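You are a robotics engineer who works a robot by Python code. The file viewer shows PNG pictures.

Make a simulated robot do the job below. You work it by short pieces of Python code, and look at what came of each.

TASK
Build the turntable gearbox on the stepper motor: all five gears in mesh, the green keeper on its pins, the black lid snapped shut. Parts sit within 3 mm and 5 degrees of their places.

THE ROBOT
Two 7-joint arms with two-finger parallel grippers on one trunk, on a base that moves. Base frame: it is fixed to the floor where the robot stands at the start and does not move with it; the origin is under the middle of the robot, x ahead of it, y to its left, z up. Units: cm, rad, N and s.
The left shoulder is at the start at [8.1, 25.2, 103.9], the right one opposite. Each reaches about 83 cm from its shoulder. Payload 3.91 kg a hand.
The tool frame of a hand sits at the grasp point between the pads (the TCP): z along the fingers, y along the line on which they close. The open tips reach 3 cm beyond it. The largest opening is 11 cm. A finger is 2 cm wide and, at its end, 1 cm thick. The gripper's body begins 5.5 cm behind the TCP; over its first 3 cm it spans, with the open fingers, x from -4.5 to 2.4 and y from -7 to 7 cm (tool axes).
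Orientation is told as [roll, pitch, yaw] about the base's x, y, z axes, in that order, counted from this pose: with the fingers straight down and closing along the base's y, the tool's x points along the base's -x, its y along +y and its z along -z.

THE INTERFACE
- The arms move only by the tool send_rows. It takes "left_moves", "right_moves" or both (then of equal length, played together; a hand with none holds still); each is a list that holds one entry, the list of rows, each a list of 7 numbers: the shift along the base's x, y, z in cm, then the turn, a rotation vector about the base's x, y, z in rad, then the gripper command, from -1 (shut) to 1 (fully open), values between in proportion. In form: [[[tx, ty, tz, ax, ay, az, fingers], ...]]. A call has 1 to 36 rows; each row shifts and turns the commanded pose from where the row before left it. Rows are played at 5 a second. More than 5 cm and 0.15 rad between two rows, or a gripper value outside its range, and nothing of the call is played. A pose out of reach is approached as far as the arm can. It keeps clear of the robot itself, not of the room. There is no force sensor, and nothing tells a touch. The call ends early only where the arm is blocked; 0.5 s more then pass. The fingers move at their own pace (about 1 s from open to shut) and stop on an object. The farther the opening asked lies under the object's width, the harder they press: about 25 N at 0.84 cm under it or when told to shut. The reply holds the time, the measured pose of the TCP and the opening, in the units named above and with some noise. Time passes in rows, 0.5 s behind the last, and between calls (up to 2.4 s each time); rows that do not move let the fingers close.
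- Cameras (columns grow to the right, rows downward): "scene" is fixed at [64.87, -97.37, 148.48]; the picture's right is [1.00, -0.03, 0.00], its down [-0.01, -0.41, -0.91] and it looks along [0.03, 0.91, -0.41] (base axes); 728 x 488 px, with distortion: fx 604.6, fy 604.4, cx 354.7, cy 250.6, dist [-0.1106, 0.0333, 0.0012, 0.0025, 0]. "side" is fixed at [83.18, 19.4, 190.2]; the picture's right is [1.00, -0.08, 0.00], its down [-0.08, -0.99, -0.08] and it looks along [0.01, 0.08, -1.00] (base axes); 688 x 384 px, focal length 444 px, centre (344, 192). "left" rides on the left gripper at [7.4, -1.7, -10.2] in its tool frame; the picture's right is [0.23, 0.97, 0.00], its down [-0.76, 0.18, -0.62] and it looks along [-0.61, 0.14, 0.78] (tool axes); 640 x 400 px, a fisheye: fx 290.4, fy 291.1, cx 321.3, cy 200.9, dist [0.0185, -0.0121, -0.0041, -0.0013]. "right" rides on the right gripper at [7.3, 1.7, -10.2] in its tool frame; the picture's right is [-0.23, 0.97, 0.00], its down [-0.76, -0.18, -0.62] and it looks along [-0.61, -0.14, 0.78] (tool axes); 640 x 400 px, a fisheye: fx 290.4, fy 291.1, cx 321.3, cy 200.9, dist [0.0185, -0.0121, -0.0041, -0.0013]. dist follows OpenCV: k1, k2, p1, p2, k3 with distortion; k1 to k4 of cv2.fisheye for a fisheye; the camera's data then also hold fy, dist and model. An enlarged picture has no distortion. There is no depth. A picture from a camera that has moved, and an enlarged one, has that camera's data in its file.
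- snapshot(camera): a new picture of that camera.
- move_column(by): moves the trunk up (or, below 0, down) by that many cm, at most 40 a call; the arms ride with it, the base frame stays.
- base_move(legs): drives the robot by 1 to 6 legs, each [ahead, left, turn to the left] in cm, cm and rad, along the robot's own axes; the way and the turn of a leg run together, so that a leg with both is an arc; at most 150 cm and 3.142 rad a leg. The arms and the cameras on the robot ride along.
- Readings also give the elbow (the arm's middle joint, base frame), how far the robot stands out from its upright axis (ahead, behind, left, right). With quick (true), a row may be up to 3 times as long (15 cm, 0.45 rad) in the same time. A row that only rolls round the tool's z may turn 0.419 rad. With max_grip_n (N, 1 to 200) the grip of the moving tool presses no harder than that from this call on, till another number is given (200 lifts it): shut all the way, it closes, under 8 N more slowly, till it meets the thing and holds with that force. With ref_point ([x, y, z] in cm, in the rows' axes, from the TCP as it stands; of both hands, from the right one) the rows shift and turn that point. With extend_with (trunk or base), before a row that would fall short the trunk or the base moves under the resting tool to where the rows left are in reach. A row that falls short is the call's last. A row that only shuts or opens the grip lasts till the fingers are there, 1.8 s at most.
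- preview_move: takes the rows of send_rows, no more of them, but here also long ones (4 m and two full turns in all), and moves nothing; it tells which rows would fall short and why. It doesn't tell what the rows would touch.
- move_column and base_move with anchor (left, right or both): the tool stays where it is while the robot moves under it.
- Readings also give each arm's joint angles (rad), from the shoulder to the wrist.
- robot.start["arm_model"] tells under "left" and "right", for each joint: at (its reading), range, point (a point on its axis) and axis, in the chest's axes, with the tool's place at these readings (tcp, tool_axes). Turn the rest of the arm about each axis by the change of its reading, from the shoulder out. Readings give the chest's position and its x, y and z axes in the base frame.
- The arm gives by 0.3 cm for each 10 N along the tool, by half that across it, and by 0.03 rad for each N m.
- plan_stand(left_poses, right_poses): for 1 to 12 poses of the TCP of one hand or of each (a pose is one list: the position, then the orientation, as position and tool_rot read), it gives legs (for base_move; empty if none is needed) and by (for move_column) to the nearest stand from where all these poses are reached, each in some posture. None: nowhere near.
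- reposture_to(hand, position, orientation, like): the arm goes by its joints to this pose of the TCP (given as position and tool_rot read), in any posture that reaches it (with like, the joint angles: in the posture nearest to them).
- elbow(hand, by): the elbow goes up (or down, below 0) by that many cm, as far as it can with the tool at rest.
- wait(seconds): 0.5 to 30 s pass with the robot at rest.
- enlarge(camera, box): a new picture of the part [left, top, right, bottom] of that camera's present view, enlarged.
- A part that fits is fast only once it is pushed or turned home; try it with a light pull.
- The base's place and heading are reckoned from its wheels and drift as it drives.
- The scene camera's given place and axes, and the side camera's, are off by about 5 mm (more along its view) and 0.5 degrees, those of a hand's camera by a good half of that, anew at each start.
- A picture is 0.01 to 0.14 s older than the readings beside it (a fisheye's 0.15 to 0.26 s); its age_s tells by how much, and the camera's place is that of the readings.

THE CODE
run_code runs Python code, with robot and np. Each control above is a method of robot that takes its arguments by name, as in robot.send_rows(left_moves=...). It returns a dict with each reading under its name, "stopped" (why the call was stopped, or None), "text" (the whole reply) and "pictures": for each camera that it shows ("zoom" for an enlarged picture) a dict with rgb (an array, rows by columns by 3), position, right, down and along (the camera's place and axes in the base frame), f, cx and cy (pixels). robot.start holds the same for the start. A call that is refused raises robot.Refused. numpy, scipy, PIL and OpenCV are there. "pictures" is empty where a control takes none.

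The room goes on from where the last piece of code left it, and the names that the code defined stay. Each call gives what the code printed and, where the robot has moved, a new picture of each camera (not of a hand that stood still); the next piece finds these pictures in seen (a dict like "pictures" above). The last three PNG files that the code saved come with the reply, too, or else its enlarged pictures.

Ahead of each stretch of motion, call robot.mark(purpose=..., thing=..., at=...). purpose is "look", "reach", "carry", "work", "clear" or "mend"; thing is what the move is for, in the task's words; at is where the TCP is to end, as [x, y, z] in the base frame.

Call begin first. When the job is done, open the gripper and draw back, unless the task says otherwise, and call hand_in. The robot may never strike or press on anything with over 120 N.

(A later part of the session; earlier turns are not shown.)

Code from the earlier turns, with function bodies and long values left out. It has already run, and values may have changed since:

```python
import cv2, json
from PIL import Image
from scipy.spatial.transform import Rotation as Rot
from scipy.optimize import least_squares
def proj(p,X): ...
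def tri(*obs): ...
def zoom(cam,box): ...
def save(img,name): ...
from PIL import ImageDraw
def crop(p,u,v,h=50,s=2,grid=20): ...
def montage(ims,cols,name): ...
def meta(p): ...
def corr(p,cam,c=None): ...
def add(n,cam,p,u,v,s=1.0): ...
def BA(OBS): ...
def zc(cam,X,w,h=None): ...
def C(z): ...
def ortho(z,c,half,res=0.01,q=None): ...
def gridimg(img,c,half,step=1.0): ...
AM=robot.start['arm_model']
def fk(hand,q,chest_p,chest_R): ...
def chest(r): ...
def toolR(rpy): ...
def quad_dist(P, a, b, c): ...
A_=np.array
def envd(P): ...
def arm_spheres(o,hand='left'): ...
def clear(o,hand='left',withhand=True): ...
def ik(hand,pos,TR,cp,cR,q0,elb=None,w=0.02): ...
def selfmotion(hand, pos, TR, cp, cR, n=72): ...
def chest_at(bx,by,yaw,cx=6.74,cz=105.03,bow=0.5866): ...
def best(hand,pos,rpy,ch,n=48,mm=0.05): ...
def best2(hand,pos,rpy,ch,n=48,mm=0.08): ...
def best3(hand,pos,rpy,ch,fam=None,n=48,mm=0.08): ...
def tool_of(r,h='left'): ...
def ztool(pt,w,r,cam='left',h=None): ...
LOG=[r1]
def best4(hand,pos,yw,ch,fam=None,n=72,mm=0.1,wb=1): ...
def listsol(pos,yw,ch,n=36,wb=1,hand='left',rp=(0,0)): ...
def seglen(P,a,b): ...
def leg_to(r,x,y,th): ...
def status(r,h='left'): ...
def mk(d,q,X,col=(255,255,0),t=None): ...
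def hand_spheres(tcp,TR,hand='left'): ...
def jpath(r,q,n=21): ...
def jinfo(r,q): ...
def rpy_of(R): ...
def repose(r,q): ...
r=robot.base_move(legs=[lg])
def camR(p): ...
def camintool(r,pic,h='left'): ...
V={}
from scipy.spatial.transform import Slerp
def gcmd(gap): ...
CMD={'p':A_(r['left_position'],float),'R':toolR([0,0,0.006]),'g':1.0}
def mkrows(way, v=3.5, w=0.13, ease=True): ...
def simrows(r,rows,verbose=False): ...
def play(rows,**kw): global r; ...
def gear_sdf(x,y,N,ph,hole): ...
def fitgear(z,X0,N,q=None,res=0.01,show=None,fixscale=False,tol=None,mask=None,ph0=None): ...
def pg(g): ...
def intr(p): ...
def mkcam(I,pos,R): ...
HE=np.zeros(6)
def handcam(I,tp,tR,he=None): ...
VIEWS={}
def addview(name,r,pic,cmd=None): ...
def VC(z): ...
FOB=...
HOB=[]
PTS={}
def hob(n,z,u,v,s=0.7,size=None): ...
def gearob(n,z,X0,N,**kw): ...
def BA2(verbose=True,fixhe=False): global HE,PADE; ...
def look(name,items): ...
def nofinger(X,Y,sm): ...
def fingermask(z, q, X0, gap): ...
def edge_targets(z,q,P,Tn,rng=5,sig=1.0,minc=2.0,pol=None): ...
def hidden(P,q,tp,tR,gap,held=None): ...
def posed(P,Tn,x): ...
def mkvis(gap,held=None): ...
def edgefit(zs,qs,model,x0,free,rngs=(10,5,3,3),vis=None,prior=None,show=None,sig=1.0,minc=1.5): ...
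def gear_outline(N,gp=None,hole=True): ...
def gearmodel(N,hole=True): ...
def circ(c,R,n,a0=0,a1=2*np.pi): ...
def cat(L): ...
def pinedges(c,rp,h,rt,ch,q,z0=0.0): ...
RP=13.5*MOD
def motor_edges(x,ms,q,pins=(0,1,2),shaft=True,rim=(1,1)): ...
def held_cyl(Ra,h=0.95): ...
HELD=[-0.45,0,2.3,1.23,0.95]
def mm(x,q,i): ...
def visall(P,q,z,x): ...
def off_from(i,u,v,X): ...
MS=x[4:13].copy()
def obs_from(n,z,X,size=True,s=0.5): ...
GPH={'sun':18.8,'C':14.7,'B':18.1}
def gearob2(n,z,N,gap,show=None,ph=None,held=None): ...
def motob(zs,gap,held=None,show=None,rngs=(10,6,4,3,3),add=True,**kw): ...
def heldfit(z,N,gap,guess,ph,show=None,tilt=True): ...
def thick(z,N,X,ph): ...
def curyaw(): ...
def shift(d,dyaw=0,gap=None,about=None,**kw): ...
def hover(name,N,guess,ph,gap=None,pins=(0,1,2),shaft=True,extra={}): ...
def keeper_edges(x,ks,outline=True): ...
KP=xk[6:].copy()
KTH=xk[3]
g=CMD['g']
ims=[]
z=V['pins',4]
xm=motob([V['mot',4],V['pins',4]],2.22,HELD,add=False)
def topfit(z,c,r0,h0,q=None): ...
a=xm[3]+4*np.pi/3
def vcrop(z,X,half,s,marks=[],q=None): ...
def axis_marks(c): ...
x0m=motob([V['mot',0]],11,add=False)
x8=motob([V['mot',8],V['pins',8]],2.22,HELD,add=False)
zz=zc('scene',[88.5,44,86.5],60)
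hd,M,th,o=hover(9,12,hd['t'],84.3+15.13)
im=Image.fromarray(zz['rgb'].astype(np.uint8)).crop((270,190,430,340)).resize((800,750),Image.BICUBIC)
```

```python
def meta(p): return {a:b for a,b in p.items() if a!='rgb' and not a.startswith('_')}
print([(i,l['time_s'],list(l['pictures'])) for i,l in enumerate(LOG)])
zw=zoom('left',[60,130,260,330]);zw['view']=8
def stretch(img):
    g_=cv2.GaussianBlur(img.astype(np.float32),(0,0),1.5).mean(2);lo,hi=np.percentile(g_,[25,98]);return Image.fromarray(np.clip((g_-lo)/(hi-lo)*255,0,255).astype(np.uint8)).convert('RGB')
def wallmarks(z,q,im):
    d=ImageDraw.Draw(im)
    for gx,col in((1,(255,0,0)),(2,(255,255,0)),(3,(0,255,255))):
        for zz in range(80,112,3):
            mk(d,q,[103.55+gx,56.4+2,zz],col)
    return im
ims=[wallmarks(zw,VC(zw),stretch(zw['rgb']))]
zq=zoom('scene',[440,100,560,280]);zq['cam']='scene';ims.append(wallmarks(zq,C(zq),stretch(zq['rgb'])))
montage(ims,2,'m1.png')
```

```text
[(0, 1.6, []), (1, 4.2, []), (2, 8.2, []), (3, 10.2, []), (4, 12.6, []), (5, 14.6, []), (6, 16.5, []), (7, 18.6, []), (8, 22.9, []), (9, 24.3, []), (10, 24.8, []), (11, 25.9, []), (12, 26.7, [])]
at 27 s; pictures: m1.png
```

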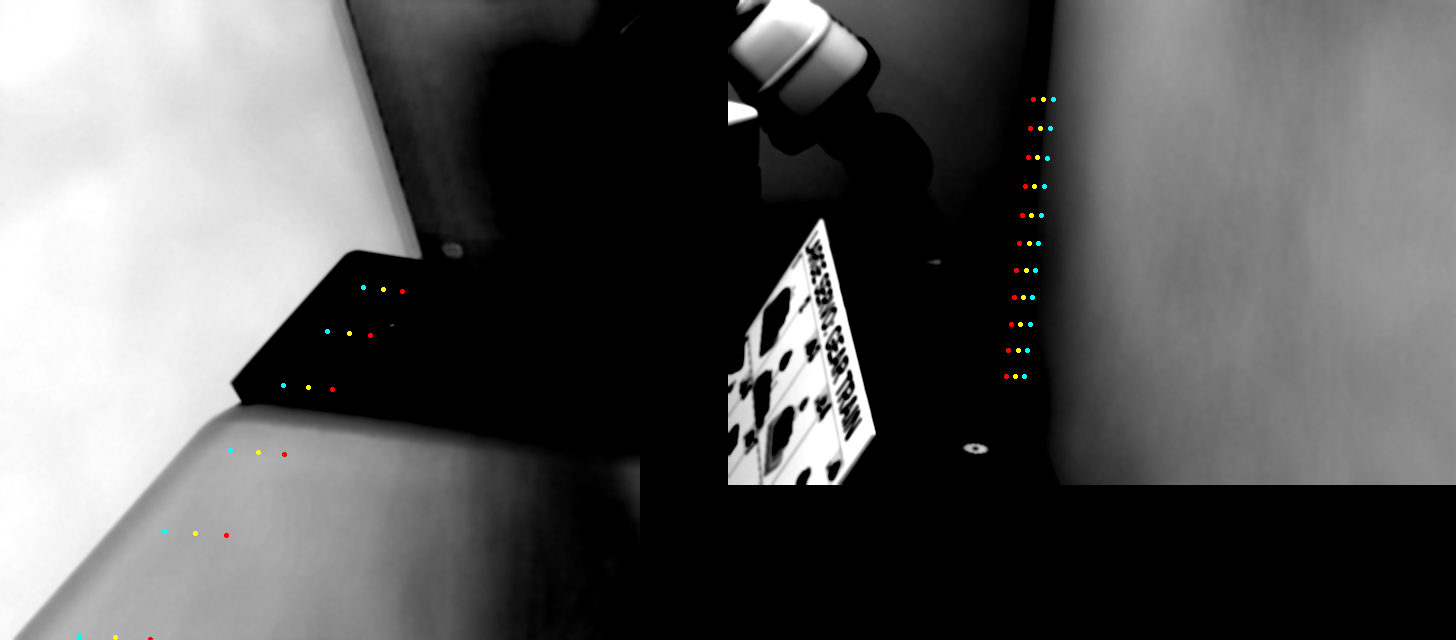

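```python
def still(n=1): return [[0,0,0,0,0,0,CMD['g']]]*n
def hold(rows,n=1): return rows+[[0,0,0,0,0,0,rows[-1][6]]]*n
robot.mark(purpose='work',thing='orange sun gear',at=[88,43.5,89.3])
play([[0,0,-0.18,0,0,0,g],[0,0,0.22,0,0,0,g]])
robot.mark(purpose='clear',thing='orange sun gear',at=[88,43.5,95])
go=gcmd(3.2)
play(hold([[0,0,0,0,0,0,go],[0,0,0.8,0,0,0,go],[0,0,2.2,0,0,0,go],[0,0,2.0,0,0,0,go]],2))
o=look(10,{'mot':(PTS['mot'],11),'pins':(PTS['mot']+[0,0,1],7),'sunM':(PTS['mot']+[0,0,1],4),'B':(PTS['B'],4.5),'key':(PTS['key'],7)})
sh=[]
MS[6]=1.0;MS[8]=0.072;MS[4]=1.82;MS[7]=0.105
xm=motob([o['mot'],o['pins']],3.2,None,show=sh,shaft=False)
PTS['sunM']=PTS['mot']+[0,0,1];GPH['sunM']=9.6
xs=gearob2('sunM',o['sunM'],12,3.2,show=sh);print('sun-motor',xs[:3]-xm[:3])
gearob2('B',o['B'],15,3.2)
montage(sh,3,'m1.png')
```

```text
t 27.4 stop None | tcp [87.89, 43.45, 89.41] rot [-0.004, 0.0, 1.476] gap 2.22 | q [1.025, 2.288, -1.47, 1.768, -0.908, 0.794, -1.721] elb [64.75, 39.65, 128.67]
   fk-d [-0.01  0.04  0.01] chest [36.71, -4.95, 112.37] base [32.49, -1.85, -0.707] clr {'stand': 6.1}
   cmd [88.03 43.49 89.43] meas-cmd [-0.14 -0.04 -0.02] [-0.    -0.004  0.005]
t 28.9 stop None | tcp [87.95, 43.46, 94.31] rot [-0.006, 0.001, 1.466] gap 3.24 | q [1.031, 2.379, -1.395, 1.773, -0.867, 0.906, -1.754] elb [62.57, 39.06, 130.66]
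   fk-d [-0.03 -0.04  0.04] chest [36.74, -4.93, 112.37] base [32.49, -1.85, -0.707] clr {'stand': 5.9}
   cmd [88.03 43.49 94.43] meas-cmd [-0.08 -0.03 -0.12] [-0.002 -0.006 -0.005]
mot 10 [87.884 43.979 86.201] 24.19 390 0.19 [0.001 0.001 0.003]
sunM 10 [87.906 44.049 87.081] 9.45 324 0.14 [0.001 0.004 0.009]
sun-motor [0.021 0.07  0.88 ]
B 10 [97.664 40.296 80.858] 18.20 405 0.09 [0.004 0.002 0.011]
at 29 s; pictures: scene, left, side, m1.png
```

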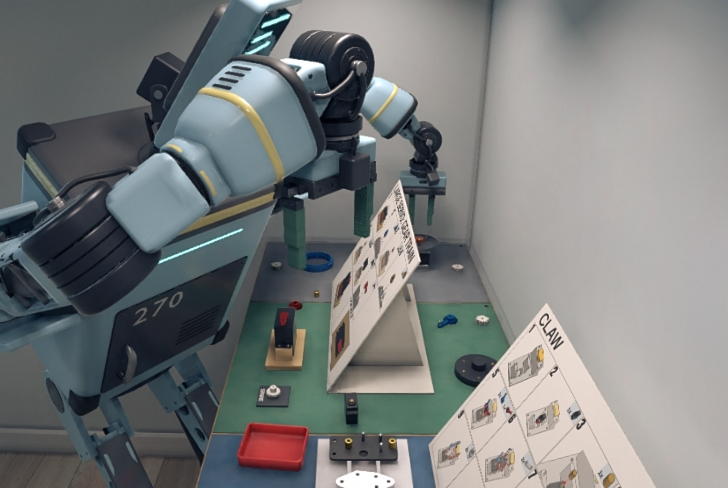

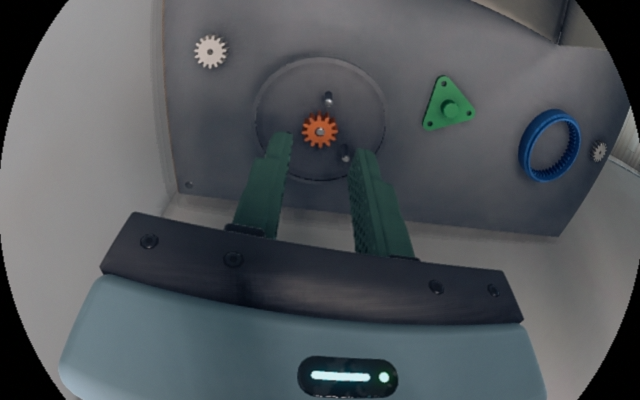

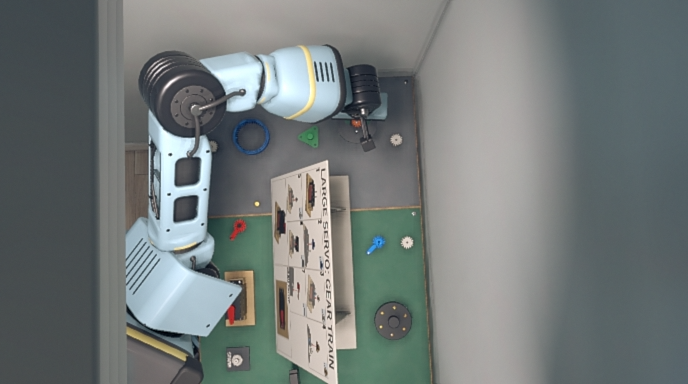

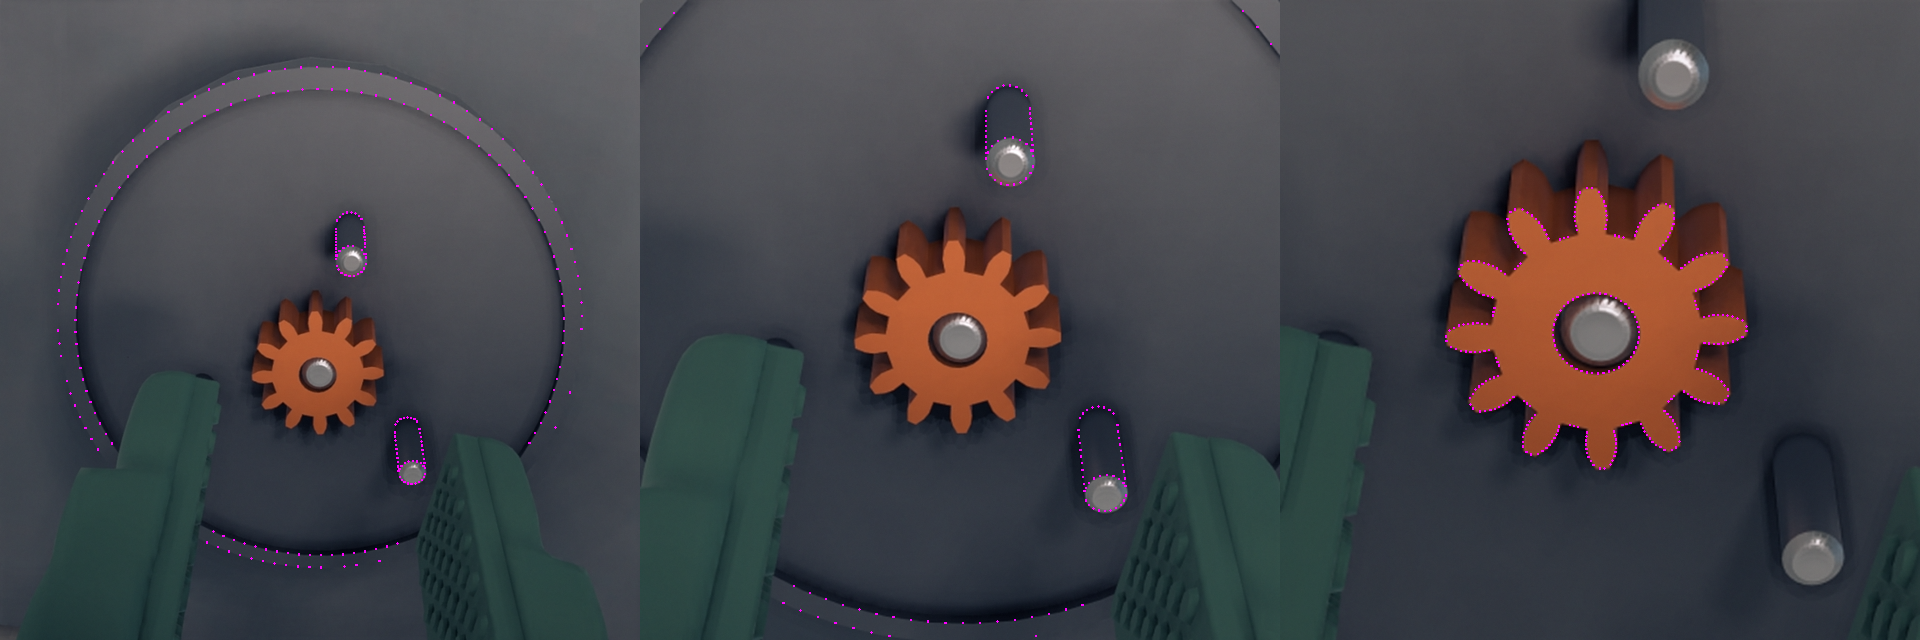

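```python
xk,inf=edgefit([o['key']],[VC(o['key'])],lambda x,q,i:keeper_edges(x,KP),np.r_[PTS['key'],KTH,0,0],[0,1,2,3],rngs=(14,7,4,3));obs_from('key',o['key'],xk[:3]);print(xk[:3],np.degrees(xk[3]))
KS=[0.998,0.998,1.0]
def kidx(n): return 1 if 'sun' in n else 2 if n in('mot','key') else 0
def BA2(verbose=True):
    global HE,PADE
    names=sorted({o[0] for o in HOB});vs=sorted({o[1] for o in HOB},key=str);nv=len(vs)
    def unpack(x): return x[:6],x[6],x[7:10],x[10:10+6*nv].reshape(-1,6),x[10+6*nv:].reshape(-1,3)
    def res(x,lab=False):
        he,e,ks,vv,P=unpack(x);o=[];L=[]
        for I,sx,sy,gap,u,v in FOB:
            o+=list((proj(handcam(I,np.zeros(3),np.eye(3),he),[sx*1.0,sy*(gap/2+e),3.0])[0]-[u,v])/3);L+=['f']*2
        TP={v:(VIEWS[v]['p0']+vv[i,:3],Rot.from_rotvec(vv[i,3:]).as_matrix()@VIEWS[v]['R0']) for i,v in enumerate(vs)}
        for n,v,I,u,w,s,size in HOB:
            q=handcam(I,*TP[v],he);X=P[names.index(n)]
            o+=list((proj(q,X)[0]-[u,w])/s);L+=[(n,v)]*2
            if size: o.append(((X-q['position'])@q['along']/size/ks[kidx(n)]-1)/0.001);L.append((n,v,'sz'))
        G=lambda n:P[names.index(n)]
        o.append((G('C')[2]-G('B')[2])/0.03);o.append((G('sun')[2]-G('B')[2])/0.03);L+=['lvl']*2
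        o+=list((G('sunM')-G('mot')-[0,0,1])/[.02,.02,.01]);L+=['seat']*3
        o+=list((vv/[.07,.07,.07,.0012,.0012,.0012]).ravel());L+=[('v',v) for v in vs for k in range(6)]
        o+=list(he/[.3,.3,.3,.005,.005,.005])+[(e-0.07)/0.05]+list((ks-1)/[0.003,0.003,0.01]);L+=['he']*10
        return (np.array(o),L) if lab else np.array(o)
    x0=np.r_[HE,0.1,KS,np.ravel([np.r_[VIEWS[v]['p']-VIEWS[v]['p0'],Rot.from_matrix(VIEWS[v]['R']@VIEWS[v]['R0'].T).as_rotvec()] for v in vs]),np.ravel([PTS[n] for n in names])]
    s=least_squares(res,x0,x_scale='jac',loss='soft_l1',f_scale=2.5,max_nfev=15);he,e,ks,vv,P=unpack(s.x);HE=he.copy();PADE=e;KS[:]=ks
    sg=np.sqrt(np.diag(np.linalg.inv(s.jac.T@s.jac)))
    for i,v in enumerate(vs): VIEWS[v]['p']=VIEWS[v]['p0']+vv[i,:3];VIEWS[v]['R']=Rot.from_rotvec(vv[i,3:]).as_matrix()@VIEWS[v]['R0']
    for i,n in enumerate(names): PTS[n]=P[i].copy()
    if verbose:
        print('he',he[:3],(he[3:]*1000).round(1),'sig',sg[:3],(sg[3:6]*1000).round(1),'e %.3f'%e,'ks',np.round(ks,4).tolist())
        print({n:P[i].round(3).tolist() for i,n in enumerate(names) if 'rim' not in n})
        o,L=res(s.x,True);print('rms %.2f'%np.sqrt(np.mean(o**2)),[(l,round(a,1)) for a,l in zip(o,L) if abs(a)>2])
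        for v in vs:
            if VIEWS[v]['cmd'] is not None: print('   view',v,'est-cmd',(VIEWS[v]['p']-VIEWS[v]['cmd'][0]).round(3),(1000*Rot.from_matrix(VIEWS[v]['R']@VIEWS[v]['cmd'][1].T).as_rotvec()).round(1))
HOB[:]=[h for h in HOB if h[1] not in(6,7,8,9)]
BA2()
def Rt(yaw,pitch=0): return Rot.from_euler('z',np.radians(yaw)).as_matrix()@toolR([0,np.radians(pitch),0])
RC=Rt(-3.3,-3)
def tcp_for(X,R,t): return A_(X)-R@A_(t,float)
pC=tcp_for(PTS['C'],RC,[-0.1,0,2.28]);print(pC)
rows=mkrows([([90,39,97],Rt(55,-1),None),([94,30,97],Rt(20,-3),None),([96,19,94],Rt(0,-3),None),(pC+[0,0,3.2],RC,4.6)]);simrows(r,rows,True)
```

```text
[76.248 42.642 80.411] -62.34773893380927
he [-0.027  0.001 -0.308] [ 1.  -0.4 -2.4] sig [0.045 0.023 0.064] [1.7 1.4 1.2] e 0.100 ks [0.997, 0.997, 1.0027]
{'B': [97.638, 40.333, 80.9], 'C': [98.234, 14.698, 80.909], 'key': [76.219, 42.669, 80.318], 'mot': [87.878, 44.031, 86.108], 'sun': [96.542, 6.29, 80.899], 'sunM': [87.902, 44.049, 87.108]}
rms 0.54 [(('v', 4), np.float64(-3.2))]
   view 1 est-cmd [ 0.035 -0.    -0.084] [-0.2  1.1  1.5]
   view 10 est-cmd [-0.211  0.024 -0.084] [ 0.3 -5.9 -3.6]
   view 2 est-cmd [-0.035 -0.033  0.11 ] [ 0.6  2.9 -0.6]
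   view 3 est-cmd [-0.099 -0.027  0.07 ] [-5.1 -0.9 -1.1]
   view 4 est-cmd [-0.172  0.13  -0.01 ] [-0.5 -2.8 -3.2]
   view 5 est-cmd [-0.235  0.012  0.019] [-1.4 -3.6  4.9]
[98.015 14.711 83.181]
    [88.2 43.  94.7] [ 1.03  2.38 -1.37  1.77 -0.88  0.92 -1.78] [ 63.  39. 131.] {'stand': 5.7}
    [88.7 42.  95.3] [ 1.04  2.38 -1.34  1.79 -0.9   0.95 -1.86] [ 63.  39. 131.] {'stand': 4.9}
    [89.2 40.9 95.9] [ 1.04  2.38 -1.3   1.8  -0.93  0.97 -1.93] [ 63.  39. 131.] {'stand': 4.3}
    [89.6 39.9 96.5] [ 1.05  2.38 -1.26  1.82 -0.95  0.99 -2.  ] [ 63.  39. 131.] {'stand': 3.8}
    [90.2 38.7 97. ] [ 1.06  2.37 -1.22  1.83 -0.98  1.01 -2.07] [ 63.  39. 131.] {'stand': 3.5}
    [90.9 36.9 97. ] [ 1.05  2.35 -1.18  1.85 -1.01  1.02 -2.12] [ 63.  39. 130.] {'stand': 3.3}
    [91.7 35.1 97. ] [ 1.04  2.33 -1.13  1.87 -1.04  1.03 -2.18] [ 64.  39. 130.] {'stand': 3.2}
    [92.5 33.4 97. ] [ 1.03  2.3  -1.08  1.88 -1.07  1.04 -2.23] [ 65.  39. 130.] {'stand': 3.2}
    [93.3 31.6 97. ] [ 1.02  2.27 -1.03  1.89 -1.1   1.05 -2.29] [ 66.  39. 129.] {'stand': 3.2}
    [94.1 29.7 96.9] [ 1.01  2.24 -0.97  1.9  -1.13  1.07 -2.34] [ 67.  39. 128.] {'stand': 3.3}
    [94.6 26.6 96.1] [ 0.97  2.19 -0.9   1.92 -1.17  1.07 -2.33] [ 68.  39. 128.] {'stand': 3.3, 'wallB': 5.6}
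    [95.2 23.5 95.2] [ 0.92  2.12 -0.81  1.94 -1.22  1.08 -2.32] [ 70.  38. 127.] {'stand': 3.5, 'wallB': 4.9}
    [95.7 20.5 94.4] [ 0.86  2.05 -0.7   1.95 -1.27  1.11 -2.32] [ 72.  38. 125.] {'stand': 3.9, 'wallB': 4.3}
    [96.4 18.2 92.6] [ 0.79  1.97 -0.62  1.94 -1.34  1.13 -2.3 ] [ 74.  37. 123.] {'stand': 4.9, 'wallB': 3.5}
    [97.1 16.6 89.8] [ 0.71  1.87 -0.55  1.91 -1.43  1.14 -2.26] [ 76.  37. 120.] {'stand': 3.4, 'wallB': 2.8}
    [97.7 15.4 87.6] [ 0.65  1.78 -0.47  1.88 -1.51  1.17 -2.24] [ 77.  37. 117.] {'stand': 1.8, 'wallB': 2.2}
    [98.  14.7 86.4] [ 0.62  1.71 -0.43  1.86 -1.56  1.21 -2.23] [ 78.  37. 115.] {'stand': 0.9, 'wallB': 1.8}
sim end q [ 0.62  1.71 -0.43  1.86 -1.56  1.21 -2.23] elb [ 77.7  36.8 115.1] worst {'stand': 0.9, 'wallB': 1.8} jmargin 0.19 rows 17
at 29 s; pictures: none, as the robot has not moved
```

```python
MS*=KS[2];RP*=KS[2];KP*=KS[2]
for i,h in enumerate(HOB):
    if kidx(h[0])==2 and h[6]: HOB[i]=h[:6]+(h[6]*KS[2],)
KS[2]=1.0;MTH=np.radians(24.2)
def jpath2(q0,q,cs,n=21,heldr=2.0):
    worst={};zmin=999
    for t in np.linspace(0,1,n):
        o=fk('left',q0+(q-q0)*t,*cs);c=clear(o);tip=o[0]+o[1]@[0,0,3.3]
        c['tip']=min(v[0] for k,v in envd(tip[None]).items() if k!='table')-heldr;c['tipz']=tip[2]-80
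        c['motor']=np.hypot(max(np.linalg.norm(tip[:2]-PTS['mot'][:2])-4.9-heldr,0),max(tip[2]-88.2,0))
        for k,v in c.items(): worst[k]=min(worst.get(k,99),v)
    return {k:round(float(v),1) for k,v in worst.items() if v<7}
def simline(q,p0,p1,R,cs,n=8,R1=None):
    worst={};rg=A_(AM['left']['range']);mg=9
    for t in np.linspace(0,1,n+1)[1:]:
        Rr=R if R1 is None else Slerp([0,1],Rot.from_matrix([R,R1]))(t).as_matrix()
        q,o,e=ik('left',p0+(p1-p0)*t,Rr,*cs,q);mg=min(mg,np.minimum(q-rg[:,0],rg[:,1]-q).min())
        for k,v in clear(o).items(): worst[k]=min(worst.get(k,99),v)
    return q,{k:round(float(v),1) for k,v in worst.items() if v<7},round(mg,2)
def options(pos,R,final,n=48,wb=1,mm=0.1):
    q0=A_(r['left_joint angles']);cs=chest(r);out=[]
    for q,mg in selfmotion('left',A_(pos,float),R,*cs,n=n):
        if q[5]*wb<0 or q[1]<1.6 or mg<mm: continue
        qf,w,m2=simline(q,A_(pos,float),A_(final,float),R,cs)
        print(len(out),q.round(2),fk('left',q,*cs)[2][3].round(0),'dip %.1f dev %.1f'%jinfo(r,q),jpath2(q0,q,cs),'| then',w,m2);out.append(q)
    return out
opts=options(pC+[-0.5,0,7],RC,pC)
```

```text
0 [ 2.34  1.65 -1.89  1.9  -1.65  1.5  -2.24] [ 76.  38. 111.] dip 6.4 dev 9.1 {'stand': -3.8, 'supp': 4.0, 'wallB': 2.3, 'tip': 1.1, 'tipz': 0.6, 'motor': 0.0} | then {'stand': -2.3, 'supp': 5.4, 'wallB': 1.8} 0.54
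1 [ 1.19  1.68 -0.82  1.9  -1.58  1.39 -2.23] [ 77.  38. 114.] dip 1.4 dev 3.1 {'stand': 1.0, 'wallB': 2.3, 'tip': 4.7, 'tipz': 5.5, 'motor': 0.0} | then {'stand': -1.6, 'supp': 6.2, 'wallB': 1.8} 0.62
2 [ 0.76  1.76 -0.48  1.9  -1.51  1.28 -2.23] [ 77.  37. 117.] dip 0.3 dev 1.9 {'stand': 2.4, 'wallB': 2.3, 'tip': 4.7, 'tipz': 6.6, 'motor': 1.3} | then {'stand': -1.1, 'supp': 7.0, 'wallB': 1.8} 0.62
3 [ 0.58  1.85 -0.38  1.9  -1.43  1.17 -2.25] [ 77.  36. 120.] dip 0.0 dev 2.0 {'stand': 3.9, 'wallB': 2.3, 'tip': 4.7, 'tipz': 6.9, 'motor': 1.9} | then {'stand': -0.2, 'wallB': 1.8} 0.62
4 [ 0.46  1.95 -0.36  1.9  -1.35  1.06 -2.27] [ 77.  35. 123.] dip 0.0 dev 2.5 {'stand': 4.9, 'wallB': 2.3, 'tip': 4.7, 'tipz': 6.9, 'motor': 2.4} | then {'stand': 1.4, 'wallB': 1.8} 0.62
5 [ 0.38  2.05 -0.36  1.9  -1.26  0.95 -2.3 ] [ 77.  33. 125.] dip 0.0 dev 3.1 {'stand': 5.9, 'wallB': 2.3, 'tip': 4.7, 'tipz': 6.9, 'motor': 2.8} | then {'stand': 3.0, 'wallB': 1.8} 0.53
6 [ 0.3   2.14 -0.38  1.9  -1.16  0.85 -2.35] [ 78.  31. 128.] dip 0.0 dev 3.8 {'stand': 5.9, 'wallB': 2.2, 'tip': 4.6, 'tipz': 6.9, 'motor': 2.9} | then {'stand': 4.0, 'wallB': 1.8} 0.44
7 [ 0.23  2.24 -0.4   1.9  -1.04  0.75 -2.42] [ 78.  28. 130.] dip 0.0 dev 4.5 {'stand': 5.9, 'wallB': 2.1, 'tip': 4.4, 'tipz': 6.9, 'motor': 2.9} | then {'stand': 4.8, 'wallB': 1.8} 0.34
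8 [ 0.17  2.33 -0.44  1.9  -0.9   0.66 -2.52] [ 78.  26. 131.] dip 0.0 dev 5.2 {'stand': 5.9, 'wallB': 2.1, 'tip': 4.2, 'tipz': 6.9, 'motor': 2.9} | then {'stand': 5.4, 'wallB': 1.8} 0.24
9 [ 0.11  2.42 -0.47  1.9  -0.72  0.58 -2.65] [ 78.  23. 133.] dip 0.0 dev 5.9 {'stand': 5.8, 'wallB': 2.0, 'tip': 4.1, 'tipz': 6.9, 'motor': 2.9} | then {'stand': 5.8, 'wallB': 1.8} 0.15
at 29 s; pictures: none, as the robot has not moved
```

```python
def repose_to(pos,R,q):
    global r
    r=robot.reposture_to(hand='left',position=[float(a) for a in pos],orientation=[float(a) for a in rpy_of(R)],like=[float(a) for a in q]);LOG.append(r);status(r)
    CMD['p']=A_(pos,float);CMD['R']=R.copy();p,R_=tool_of(r);print('   meas-cmd',(p-CMD['p']).round(2),Rot.from_matrix(R_@R.T).as_rotvec().round(4))
    if r['stopped']: print(r['text'])
robot.mark(purpose='reach',thing='white planet gear',at=[float(a) for a in pC])
repose_to(pC+[-0.5,0,7],RC,opts[8])
rows=mkrows([(pC+[0,0,2.5],RC,4.6)],v=2.2);simrows(r,rows);play(hold(rows,1))
o=look(11,{'C':(PTS['C'],4.5)});sh=[]
xg=gearob2('C',o['C'],15,r['left_finger_gap'],show=sh)
def intool(X,v): return VIEWS[v]['R'].T@(X-VIEWS[v]['p'])
print('in tool',intool(xg[:3],11))
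zM2=zc('side',PTS['mot'],100);save(zM2['rgb'],'m2.png');montage(sh,1,'m1.png')
```

```text
t 31.4 stop None | tcp [97.5, 14.81, 90.18] rot [-0.001, -0.049, -0.06] gap 3.24 | q [0.202, 2.288, -0.421, 1.895, -0.953, 0.705, -2.485] elb [77.73, 27.2, 130.61]
   fk-d [-0.05 -0.14  0.  ] chest [36.65, -5.0, 112.27] base [32.48, -1.85, -0.707] clr {'stand': 7.0, 'wallB': 2.3}
   meas-cmd [-0.02  0.1  -0.  ] [-0.001  0.003 -0.003]
sim end q [ 0.05  2.25 -0.37  1.86 -1.01  0.61 -2.44] elb [ 80.2  26.  128. ] worst {'stand': 5.9, 'wallB': 1.8} jmargin 0.28 rows 4
t 33.0 stop None | tcp [98.07, 14.7, 85.62] rot [-0.002, -0.054, -0.059] gap 4.64 | q [0.04, 2.246, -0.37, 1.857, -1.011, 0.604, -2.442] elb [80.45, 25.66, 128.13]
   fk-d [-0.06 -0.04 -0.03] chest [36.67, -5.0, 112.36] base [32.49, -1.85, -0.707] clr {'stand': 5.9, 'supp': 8.4, 'wallB': 1.8}
   cmd [98.02 14.71 85.68] meas-cmd [ 0.05 -0.01 -0.06] [-0.002 -0.002 -0.002]
C 11 [98.245 14.63  80.931] 14.77 404 0.19 [0.003 0.001 0.005]
in tool [ 0.073 -0.036  4.769]
at 33 s; pictures: scene, left, side, m2.png, m1.png
```

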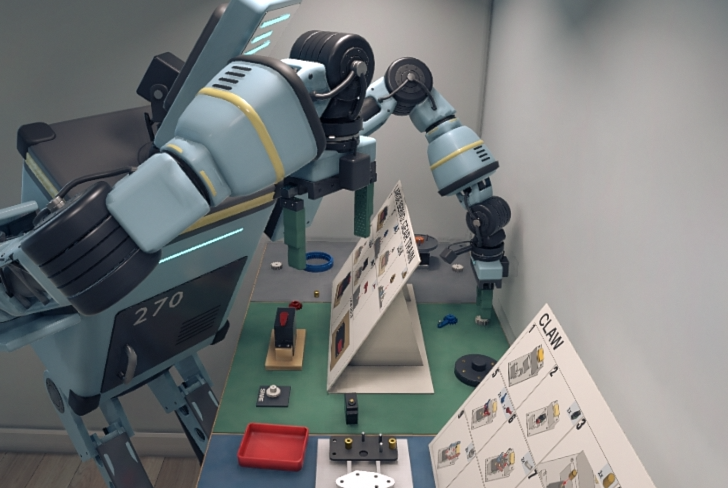

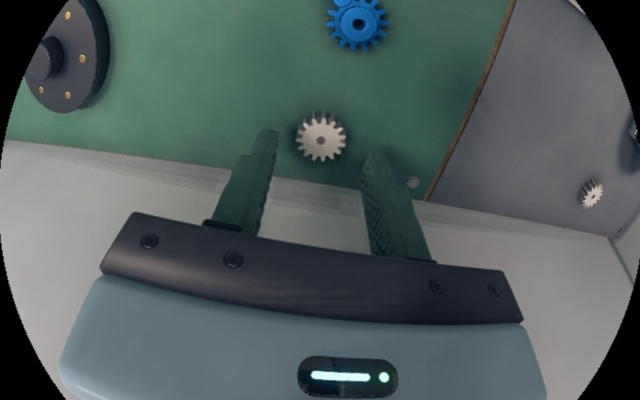

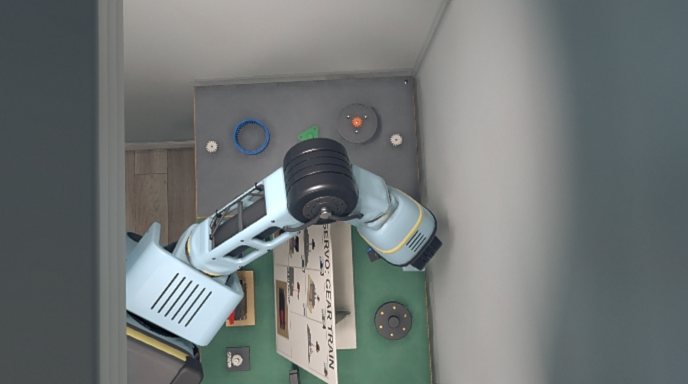

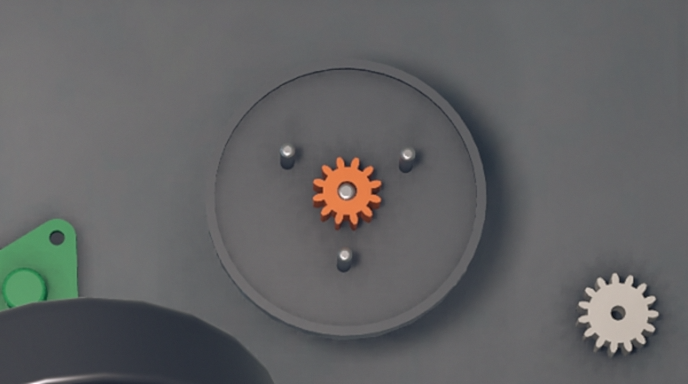

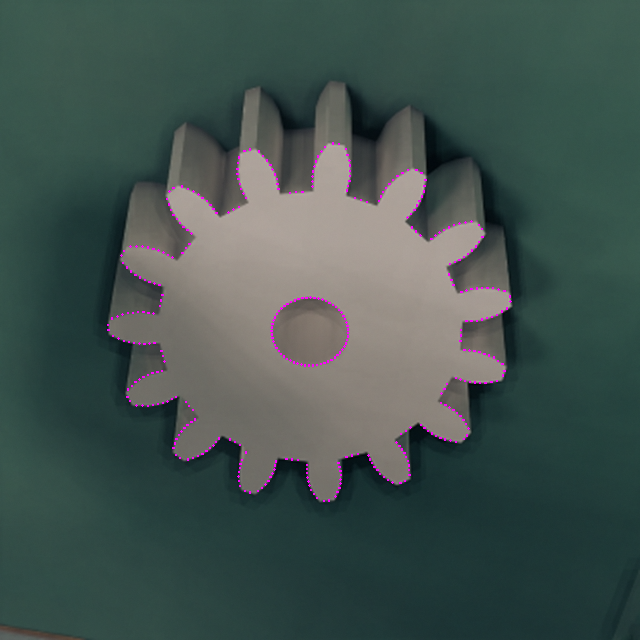

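```python
RC=Rt(8.77,-3)
X=CMD['p']+CMD['R']@intool(xg[:3],11)+[0,0,0.04]
pC=tcp_for(X,RC,[0,0,2.3]);print(X,pC)
rows=mkrows([(pC,RC,4.0)],v=1.5,w=0.1);simrows(r,rows)
play(hold(rows+[[0,0,0,0,0,0,-1]],1),max_grip_n=15)
o=look(12,{'held':(CMD['p']+CMD['R']@[0,0,2.3],3.8)});sh=[]
hd=heldfit(o['held'],15,r['left_finger_gap'],[0,0,2.3],14.77,sh);montage(sh,1,'m1.png')
def pin(k,M=None,th=None):
    a=(MTH if th is None else th)+k*2*np.pi/3;return (PTS['mot'] if M is None else M)+RP*A_([np.cos(a),np.sin(a),0])
def mesh_phase(alpha,sunph):
    ds=(sunph+15-alpha+15)%30-15      # gap of the sun off the line of centres
    return (alpha+180-ds*12/15)%24
def yaw_for(ph,phh,near): return near+((ph-phh-near+12)%24-12)
SUNPH=9.45
psi=yaw_for(mesh_phase(24.2,SUNPH),hd['phh'],24.2);RP1=Rt(psi,-3);pH=tcp_for(pin(0)+[0,0,1.82+0.45+1.0],RP1,hd['t']);print(psi,pH)
rows=mkrows([(pC+[-0.6,0.3,6],RC,None),([95.5,22,95],Rt(12,-3),None),([92.5,38,96],Rt(24,-3),None),(pH+[0,0,2.5],RP1,None),(pH,RP1,None)]);q_=simrows(r,rows,True)
```

```text
[98.19  14.664 80.954] [98.071 14.646 83.251]
sim end q [-0.08  2.27 -0.35  1.83 -0.97  0.53 -2.24] elb [ 81.7  23.9 127.3] worst {'stand': 5.5, 'wallB': 1.8} jmargin 0.29 rows 4
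t 35.5 stop None | tcp [98.1, 14.55, 83.22] rot [-0.001, -0.054, 0.156] gap 2.82 | q [-0.077, 2.272, -0.344, 1.836, -0.981, 0.529, -2.231] elb [81.71, 24.0, 127.41]
   fk-d [-0.06 -0.02  0.  ] chest [36.67, -5.01, 112.36] base [32.49, -1.85, -0.707] clr {'stand': 5.5, 'supp': 8.1, 'wallB': 1.8, 'table': 8.6}
   cmd [98.07 14.65 83.25] meas-cmd [ 0.03 -0.1  -0.03] [-0.001 -0.002  0.003]
held: tool [-0.027  0.007  2.331] world [98.249 14.588 80.923] ph 14.86 (in hand 5.91) tilt deg [0.01 0.08] 376 0.21 [0.004 0.001 0.006 0.    0.001 0.001]
30.093727695042414 [89.914 44.921 91.705]
    [97.9 14.7 84.7] [-0.02  2.28 -0.37  1.85 -0.97  0.56 -2.25] [ 81.  24. 128.] {'stand': 5.8, 'wallB': 1.9}
    [97.6 14.9 88. ] [ 0.1   2.31 -0.42  1.89 -0.94  0.62 -2.28] [ 79.  25. 130.] {'wallB': 2.3}
    [97.  16.5 90.5] [ 0.23  2.32 -0.5   1.91 -0.92  0.67 -2.32] [ 77.  27. 132.] {'wallB': 2.9}
    [96.3 19.  92.5] [ 0.35  2.33 -0.6   1.93 -0.89  0.71 -2.37] [ 75.  29. 133.] {'stand': 5.4, 'wallB': 3.7}
    [95.7 21.5 94.6] [ 0.47  2.36 -0.69  1.94 -0.87  0.76 -2.43] [ 73.  30. 134.] {'stand': 4.3, 'wallB': 4.4}
    [95.  24.5 95.2] [ 0.55  2.37 -0.8   1.93 -0.85  0.77 -2.48] [ 71.  31. 134.] {'stand': 3.7, 'wallB': 5.2}
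    [94.4 27.7 95.4] [ 0.62  2.37 -0.9   1.92 -0.84  0.78 -2.53] [ 70.  32. 134.] {'stand': 3.2, 'wallB': 5.8}
    [93.8 31.  95.6] [ 0.68  2.37 -0.99  1.89 -0.82  0.79 -2.58] [ 69.  34. 134.] {'stand': 2.7}
    [93.2 34.2 95.8] [ 0.74  2.38 -1.08  1.85 -0.81  0.81 -2.64] [ 68.  35. 133.] {'stand': 2.2}
    [92.6 37.4 96. ] [ 0.79  2.38 -1.17  1.8  -0.79  0.83 -2.69] [ 67.  35. 133.] {'stand': 1.8}
    [91.6 40.5 95.4] [ 0.84  2.37 -1.26  1.76 -0.77  0.83 -2.73] [ 66.  36. 132.] {'stand': 1.8}
    [90.5 43.5 94.6] [ 0.89  2.36 -1.34  1.72 -0.76  0.82 -2.77] [ 65.  37. 132.] {'stand': 3.4}
    [89.9 44.9 93.2] [ 0.91  2.34 -1.4   1.7  -0.76  0.8  -2.79] [ 65.  38. 131.] {'stand': 4.7}
    [89.9 44.9 91.7] [ 0.9   2.31 -1.42  1.7  -0.77  0.76 -2.78] [ 66.  38. 130.] {'stand': 5.0}
sim end q [ 0.9   2.31 -1.42  1.7  -0.77  0.76 -2.78] elb [ 65.9  38.1 130.2] worst {'stand': 1.6, 'supp': 7.4, 'wallL': 6.8, 'wallB': 1.9} jmargin 0.19 rows 14
at 36 s; pictures: scene, left, side, m1.png
```

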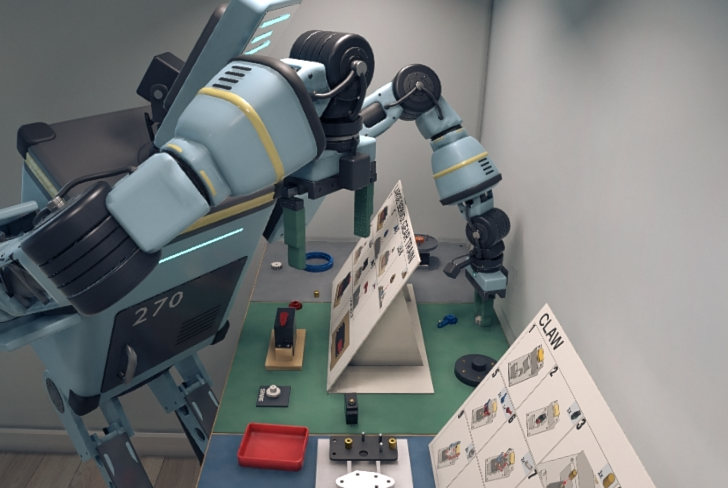

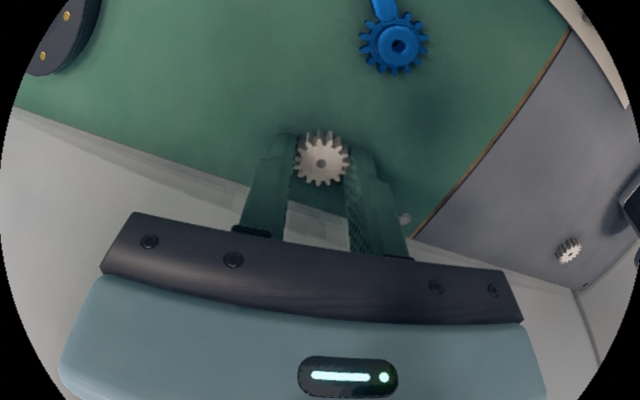

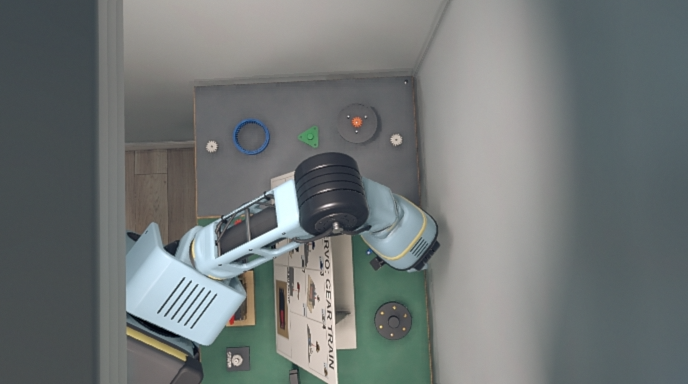

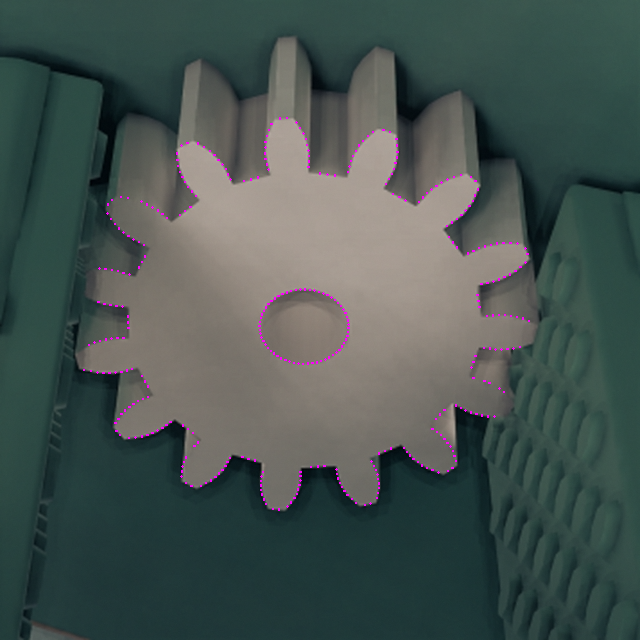

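```python
rows=mkrows([(pC+[-0.6,0.3,5.5],RC,None),([96.3,22,92.5],Rt(12,-3),None),([95.3,40,93.8],Rt(24,-3),None),(pH+[0.6,0,2.0],RP1,None),(pH,RP1,None)],v=3.0);q_=simrows(r,rows)
robot.mark(purpose='carry',thing='white planet gear',at=[float(a) for a in pH-[0,0,2.27]])
play(hold(rows,2))
def hoverP(name,k,hd,others={},ph=None):
    gap=r['left_finger_gap'];guess=hd['t']
    items={'mot':(PTS['mot'],11),'pins':(PTS['mot']+[0,0,1],7),'held':(CMD['p']+CMD['R']@guess,4.2),'sunM':(PTS['sunM'],4)}
    o=look(name,items);sh=[]
    h=heldfit(o['held'],15,gap,guess,curyaw()+hd['phh'],sh)
    HC=list(h['t'])+[1.47,1.0];vs=mkvis(gap,HC)
    solids=[(PTS['mot'][:2],1.22,PTS['mot'][2]+1)]+[(pin(j)[:2],1.48,PTS['mot'][2]+1) for j in others]
    def vis(P,q,z,x):
        ok=vs(P,q,z,x);off=x[:3]-PTS['mot']
        for c,R_,zt in solids:
            for zz in np.arange(0.02,1.01,0.1):
                t=(x[2]+zz-q['position'][2])/(P[:,2]-q['position'][2]);Q=q['position'][:2]+(P[:,:2]-q['position'][:2])*t[:,None]
                ok&=~((t<1)&(np.linalg.norm(Q-c-off[:2],axis=1)<R_+0.03))
        return ok
    zs=[o['mot'],o['pins']]
    xm,inf=edgefit(zs,[VC(z) for z in zs],lambda x,q,i:motor_edges(x,MS,q,shaft=False),np.r_[PTS['mot'],MTH],[0,1,2,3],vis=vis,show=sh,rngs=(14,9,6,4,3,3),minc=1.0)
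    print('mot',xm[:3],'%.2f'%np.degrees(xm[3]),inf['n'],inf['med'],inf['sg'][:3])
    xs,inf=edgefit([o['sunM']],[VC(o['sunM'])],gearmodel(12),np.r_[xm[:3]+[0,0,1],np.radians(SUNPH),0,0],[0,1,2,3],vis=vs,show=sh,rngs=(14,7,4,3,3),prior=lambda x:A_([(x[2]-xm[2]-1.0+0.05)*10]))
    q=VC(o['sunM']);xs[:3]=q['position']+(xs[:3]-q['position'])*KS[1]
    print('sun-motor',xs[:3]-xm[:3],'ph %.2f'%np.degrees(xs[3]),inf['n'],inf['med'])
    al=np.degrees(xm[3])+120*k;want=mesh_phase(al,np.degrees(xs[3]));dph=(want-h['ph']+12)%24-12
    e=h['X']-[0,0,1]-pin(k,xm[:3],xm[3]);print('gear bottom - pin foot',e,'turn needed %.2f deg'%dph)
    montage([s.resize((480,480)) for s in sh],4,'m1.png')
    return h,e,dph,xm,xs
hd,e,dph,xm,xs=hoverP(13,0,hd)
```

```text
sim end q [ 0.87  2.31 -1.41  1.7  -0.73  0.75 -2.81] elb [ 66.4  37.7 130.5] worst {'stand': 4.3, 'supp': 7.4, 'wallL': 6.8, 'wallB': 1.9} jmargin 0.19 rows 16
t 39.3 stop None | tcp [89.96, 44.91, 91.77] rot [0.001, -0.049, 0.523] gap 2.82 | q [0.909, 2.307, -1.414, 1.698, -0.778, 0.775, -2.773] elb [65.84, 38.42, 130.15]
   fk-d [-0.04 -0.12 -0.09] chest [36.69, -5.1, 112.32] base [32.48, -1.85, -0.707] clr {'stand': 4.9, 'supp': 7.4, 'wallL': 6.9}
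   cmd [89.91 44.92 91.7 ] meas-cmd [ 0.05 -0.01  0.07] [-0.001  0.003 -0.002]
held: tool [-0.026  0.008  2.323] world [90.094 44.997 89.446] ph 11.91 (in hand 5.90) tilt deg [-0.04  0.33] 378 0.21 [0.003 0.003 0.006 0.    0.001 0.001]
mot [87.963 43.847 86.22 ] 24.12 401 0.19 [0.001 0.001 0.003]
sun-motor [0.032 0.022 0.997] ph 9.44 325 0.18
gear bottom - pin foot [-0.032  0.182  2.226] turn needed -0.04 deg
at 39 s; pictures: scene, left, side, m1.png
```

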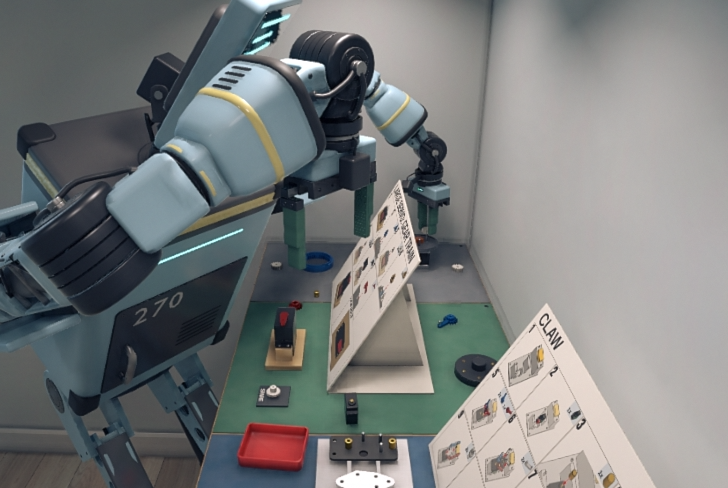

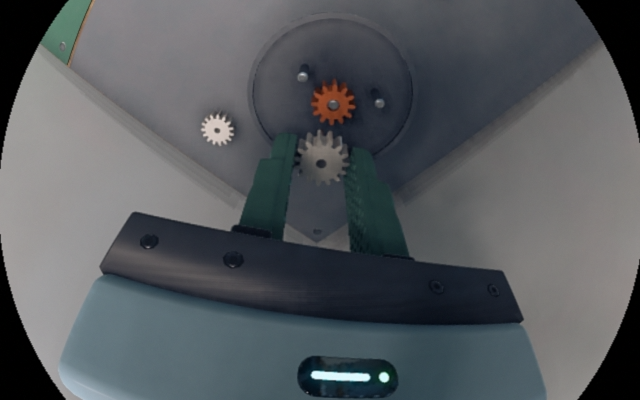

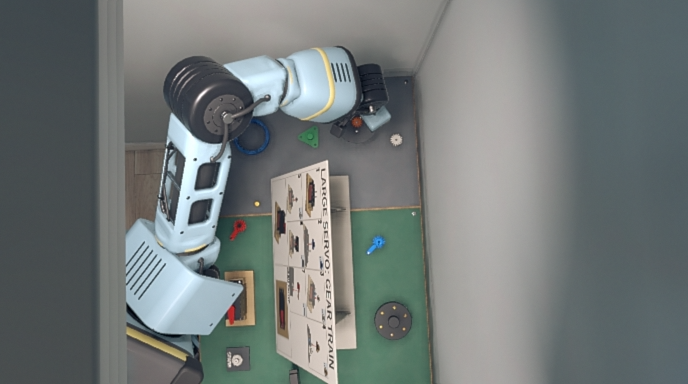

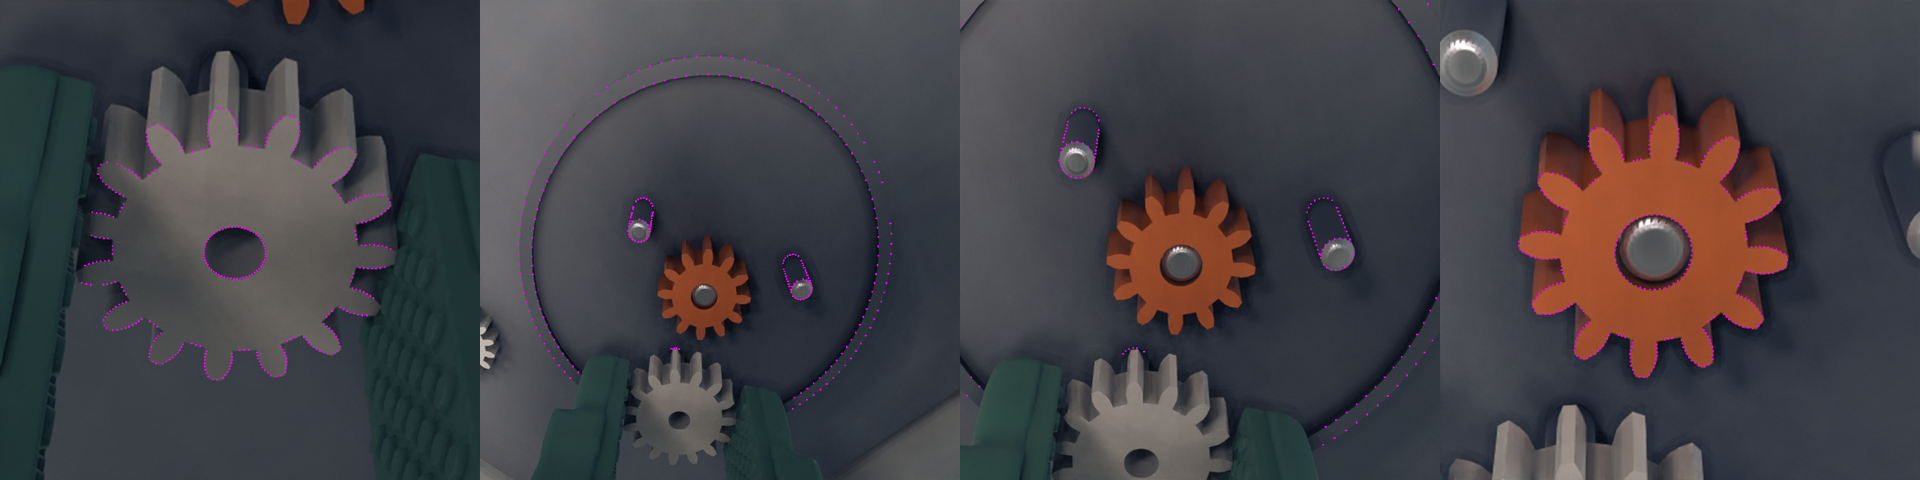

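```python
g=CMD['g']
play(hold([[-e[0],-e[1],-0.25,0,0,0,g]],2))
hd,e,dph,xm,xs=hoverP(14,0,hd)
```

```text
t 40.0 stop None | tcp [89.98, 44.72, 91.56] rot [0.003, -0.046, 0.525] gap 2.82 | q [0.904, 2.302, -1.408, 1.702, -0.782, 0.768, -2.765] elb [66.22, 38.12, 130.02]
   fk-d [ 0.12 -0.24 -0.1 ] chest [36.7, -5.1, 112.32] base [32.49, -1.85, -0.707] clr {'stand': 4.8, 'supp': 7.2, 'wallL': 7.2}
   cmd [89.95 44.74 91.45] meas-cmd [ 0.03 -0.02  0.11] [-0.001  0.007 -0.   ]
held: tool [-0.026  0.008  2.322] world [90.132 44.772 89.195] ph 11.93 (in hand 5.89) tilt deg [0.   0.37] 376 0.22 [0.003 0.003 0.006 0.    0.001 0.001]
mot [87.963 43.843 86.139] 24.11 390 0.19 [0.001 0.001 0.003]
sun-motor [0.037 0.023 0.977] ph 9.43 324 0.19
gear bottom - pin foot [ 0.007 -0.039  2.056] turn needed -0.07 deg
at 40 s; pictures: scene, side, m1.png
```

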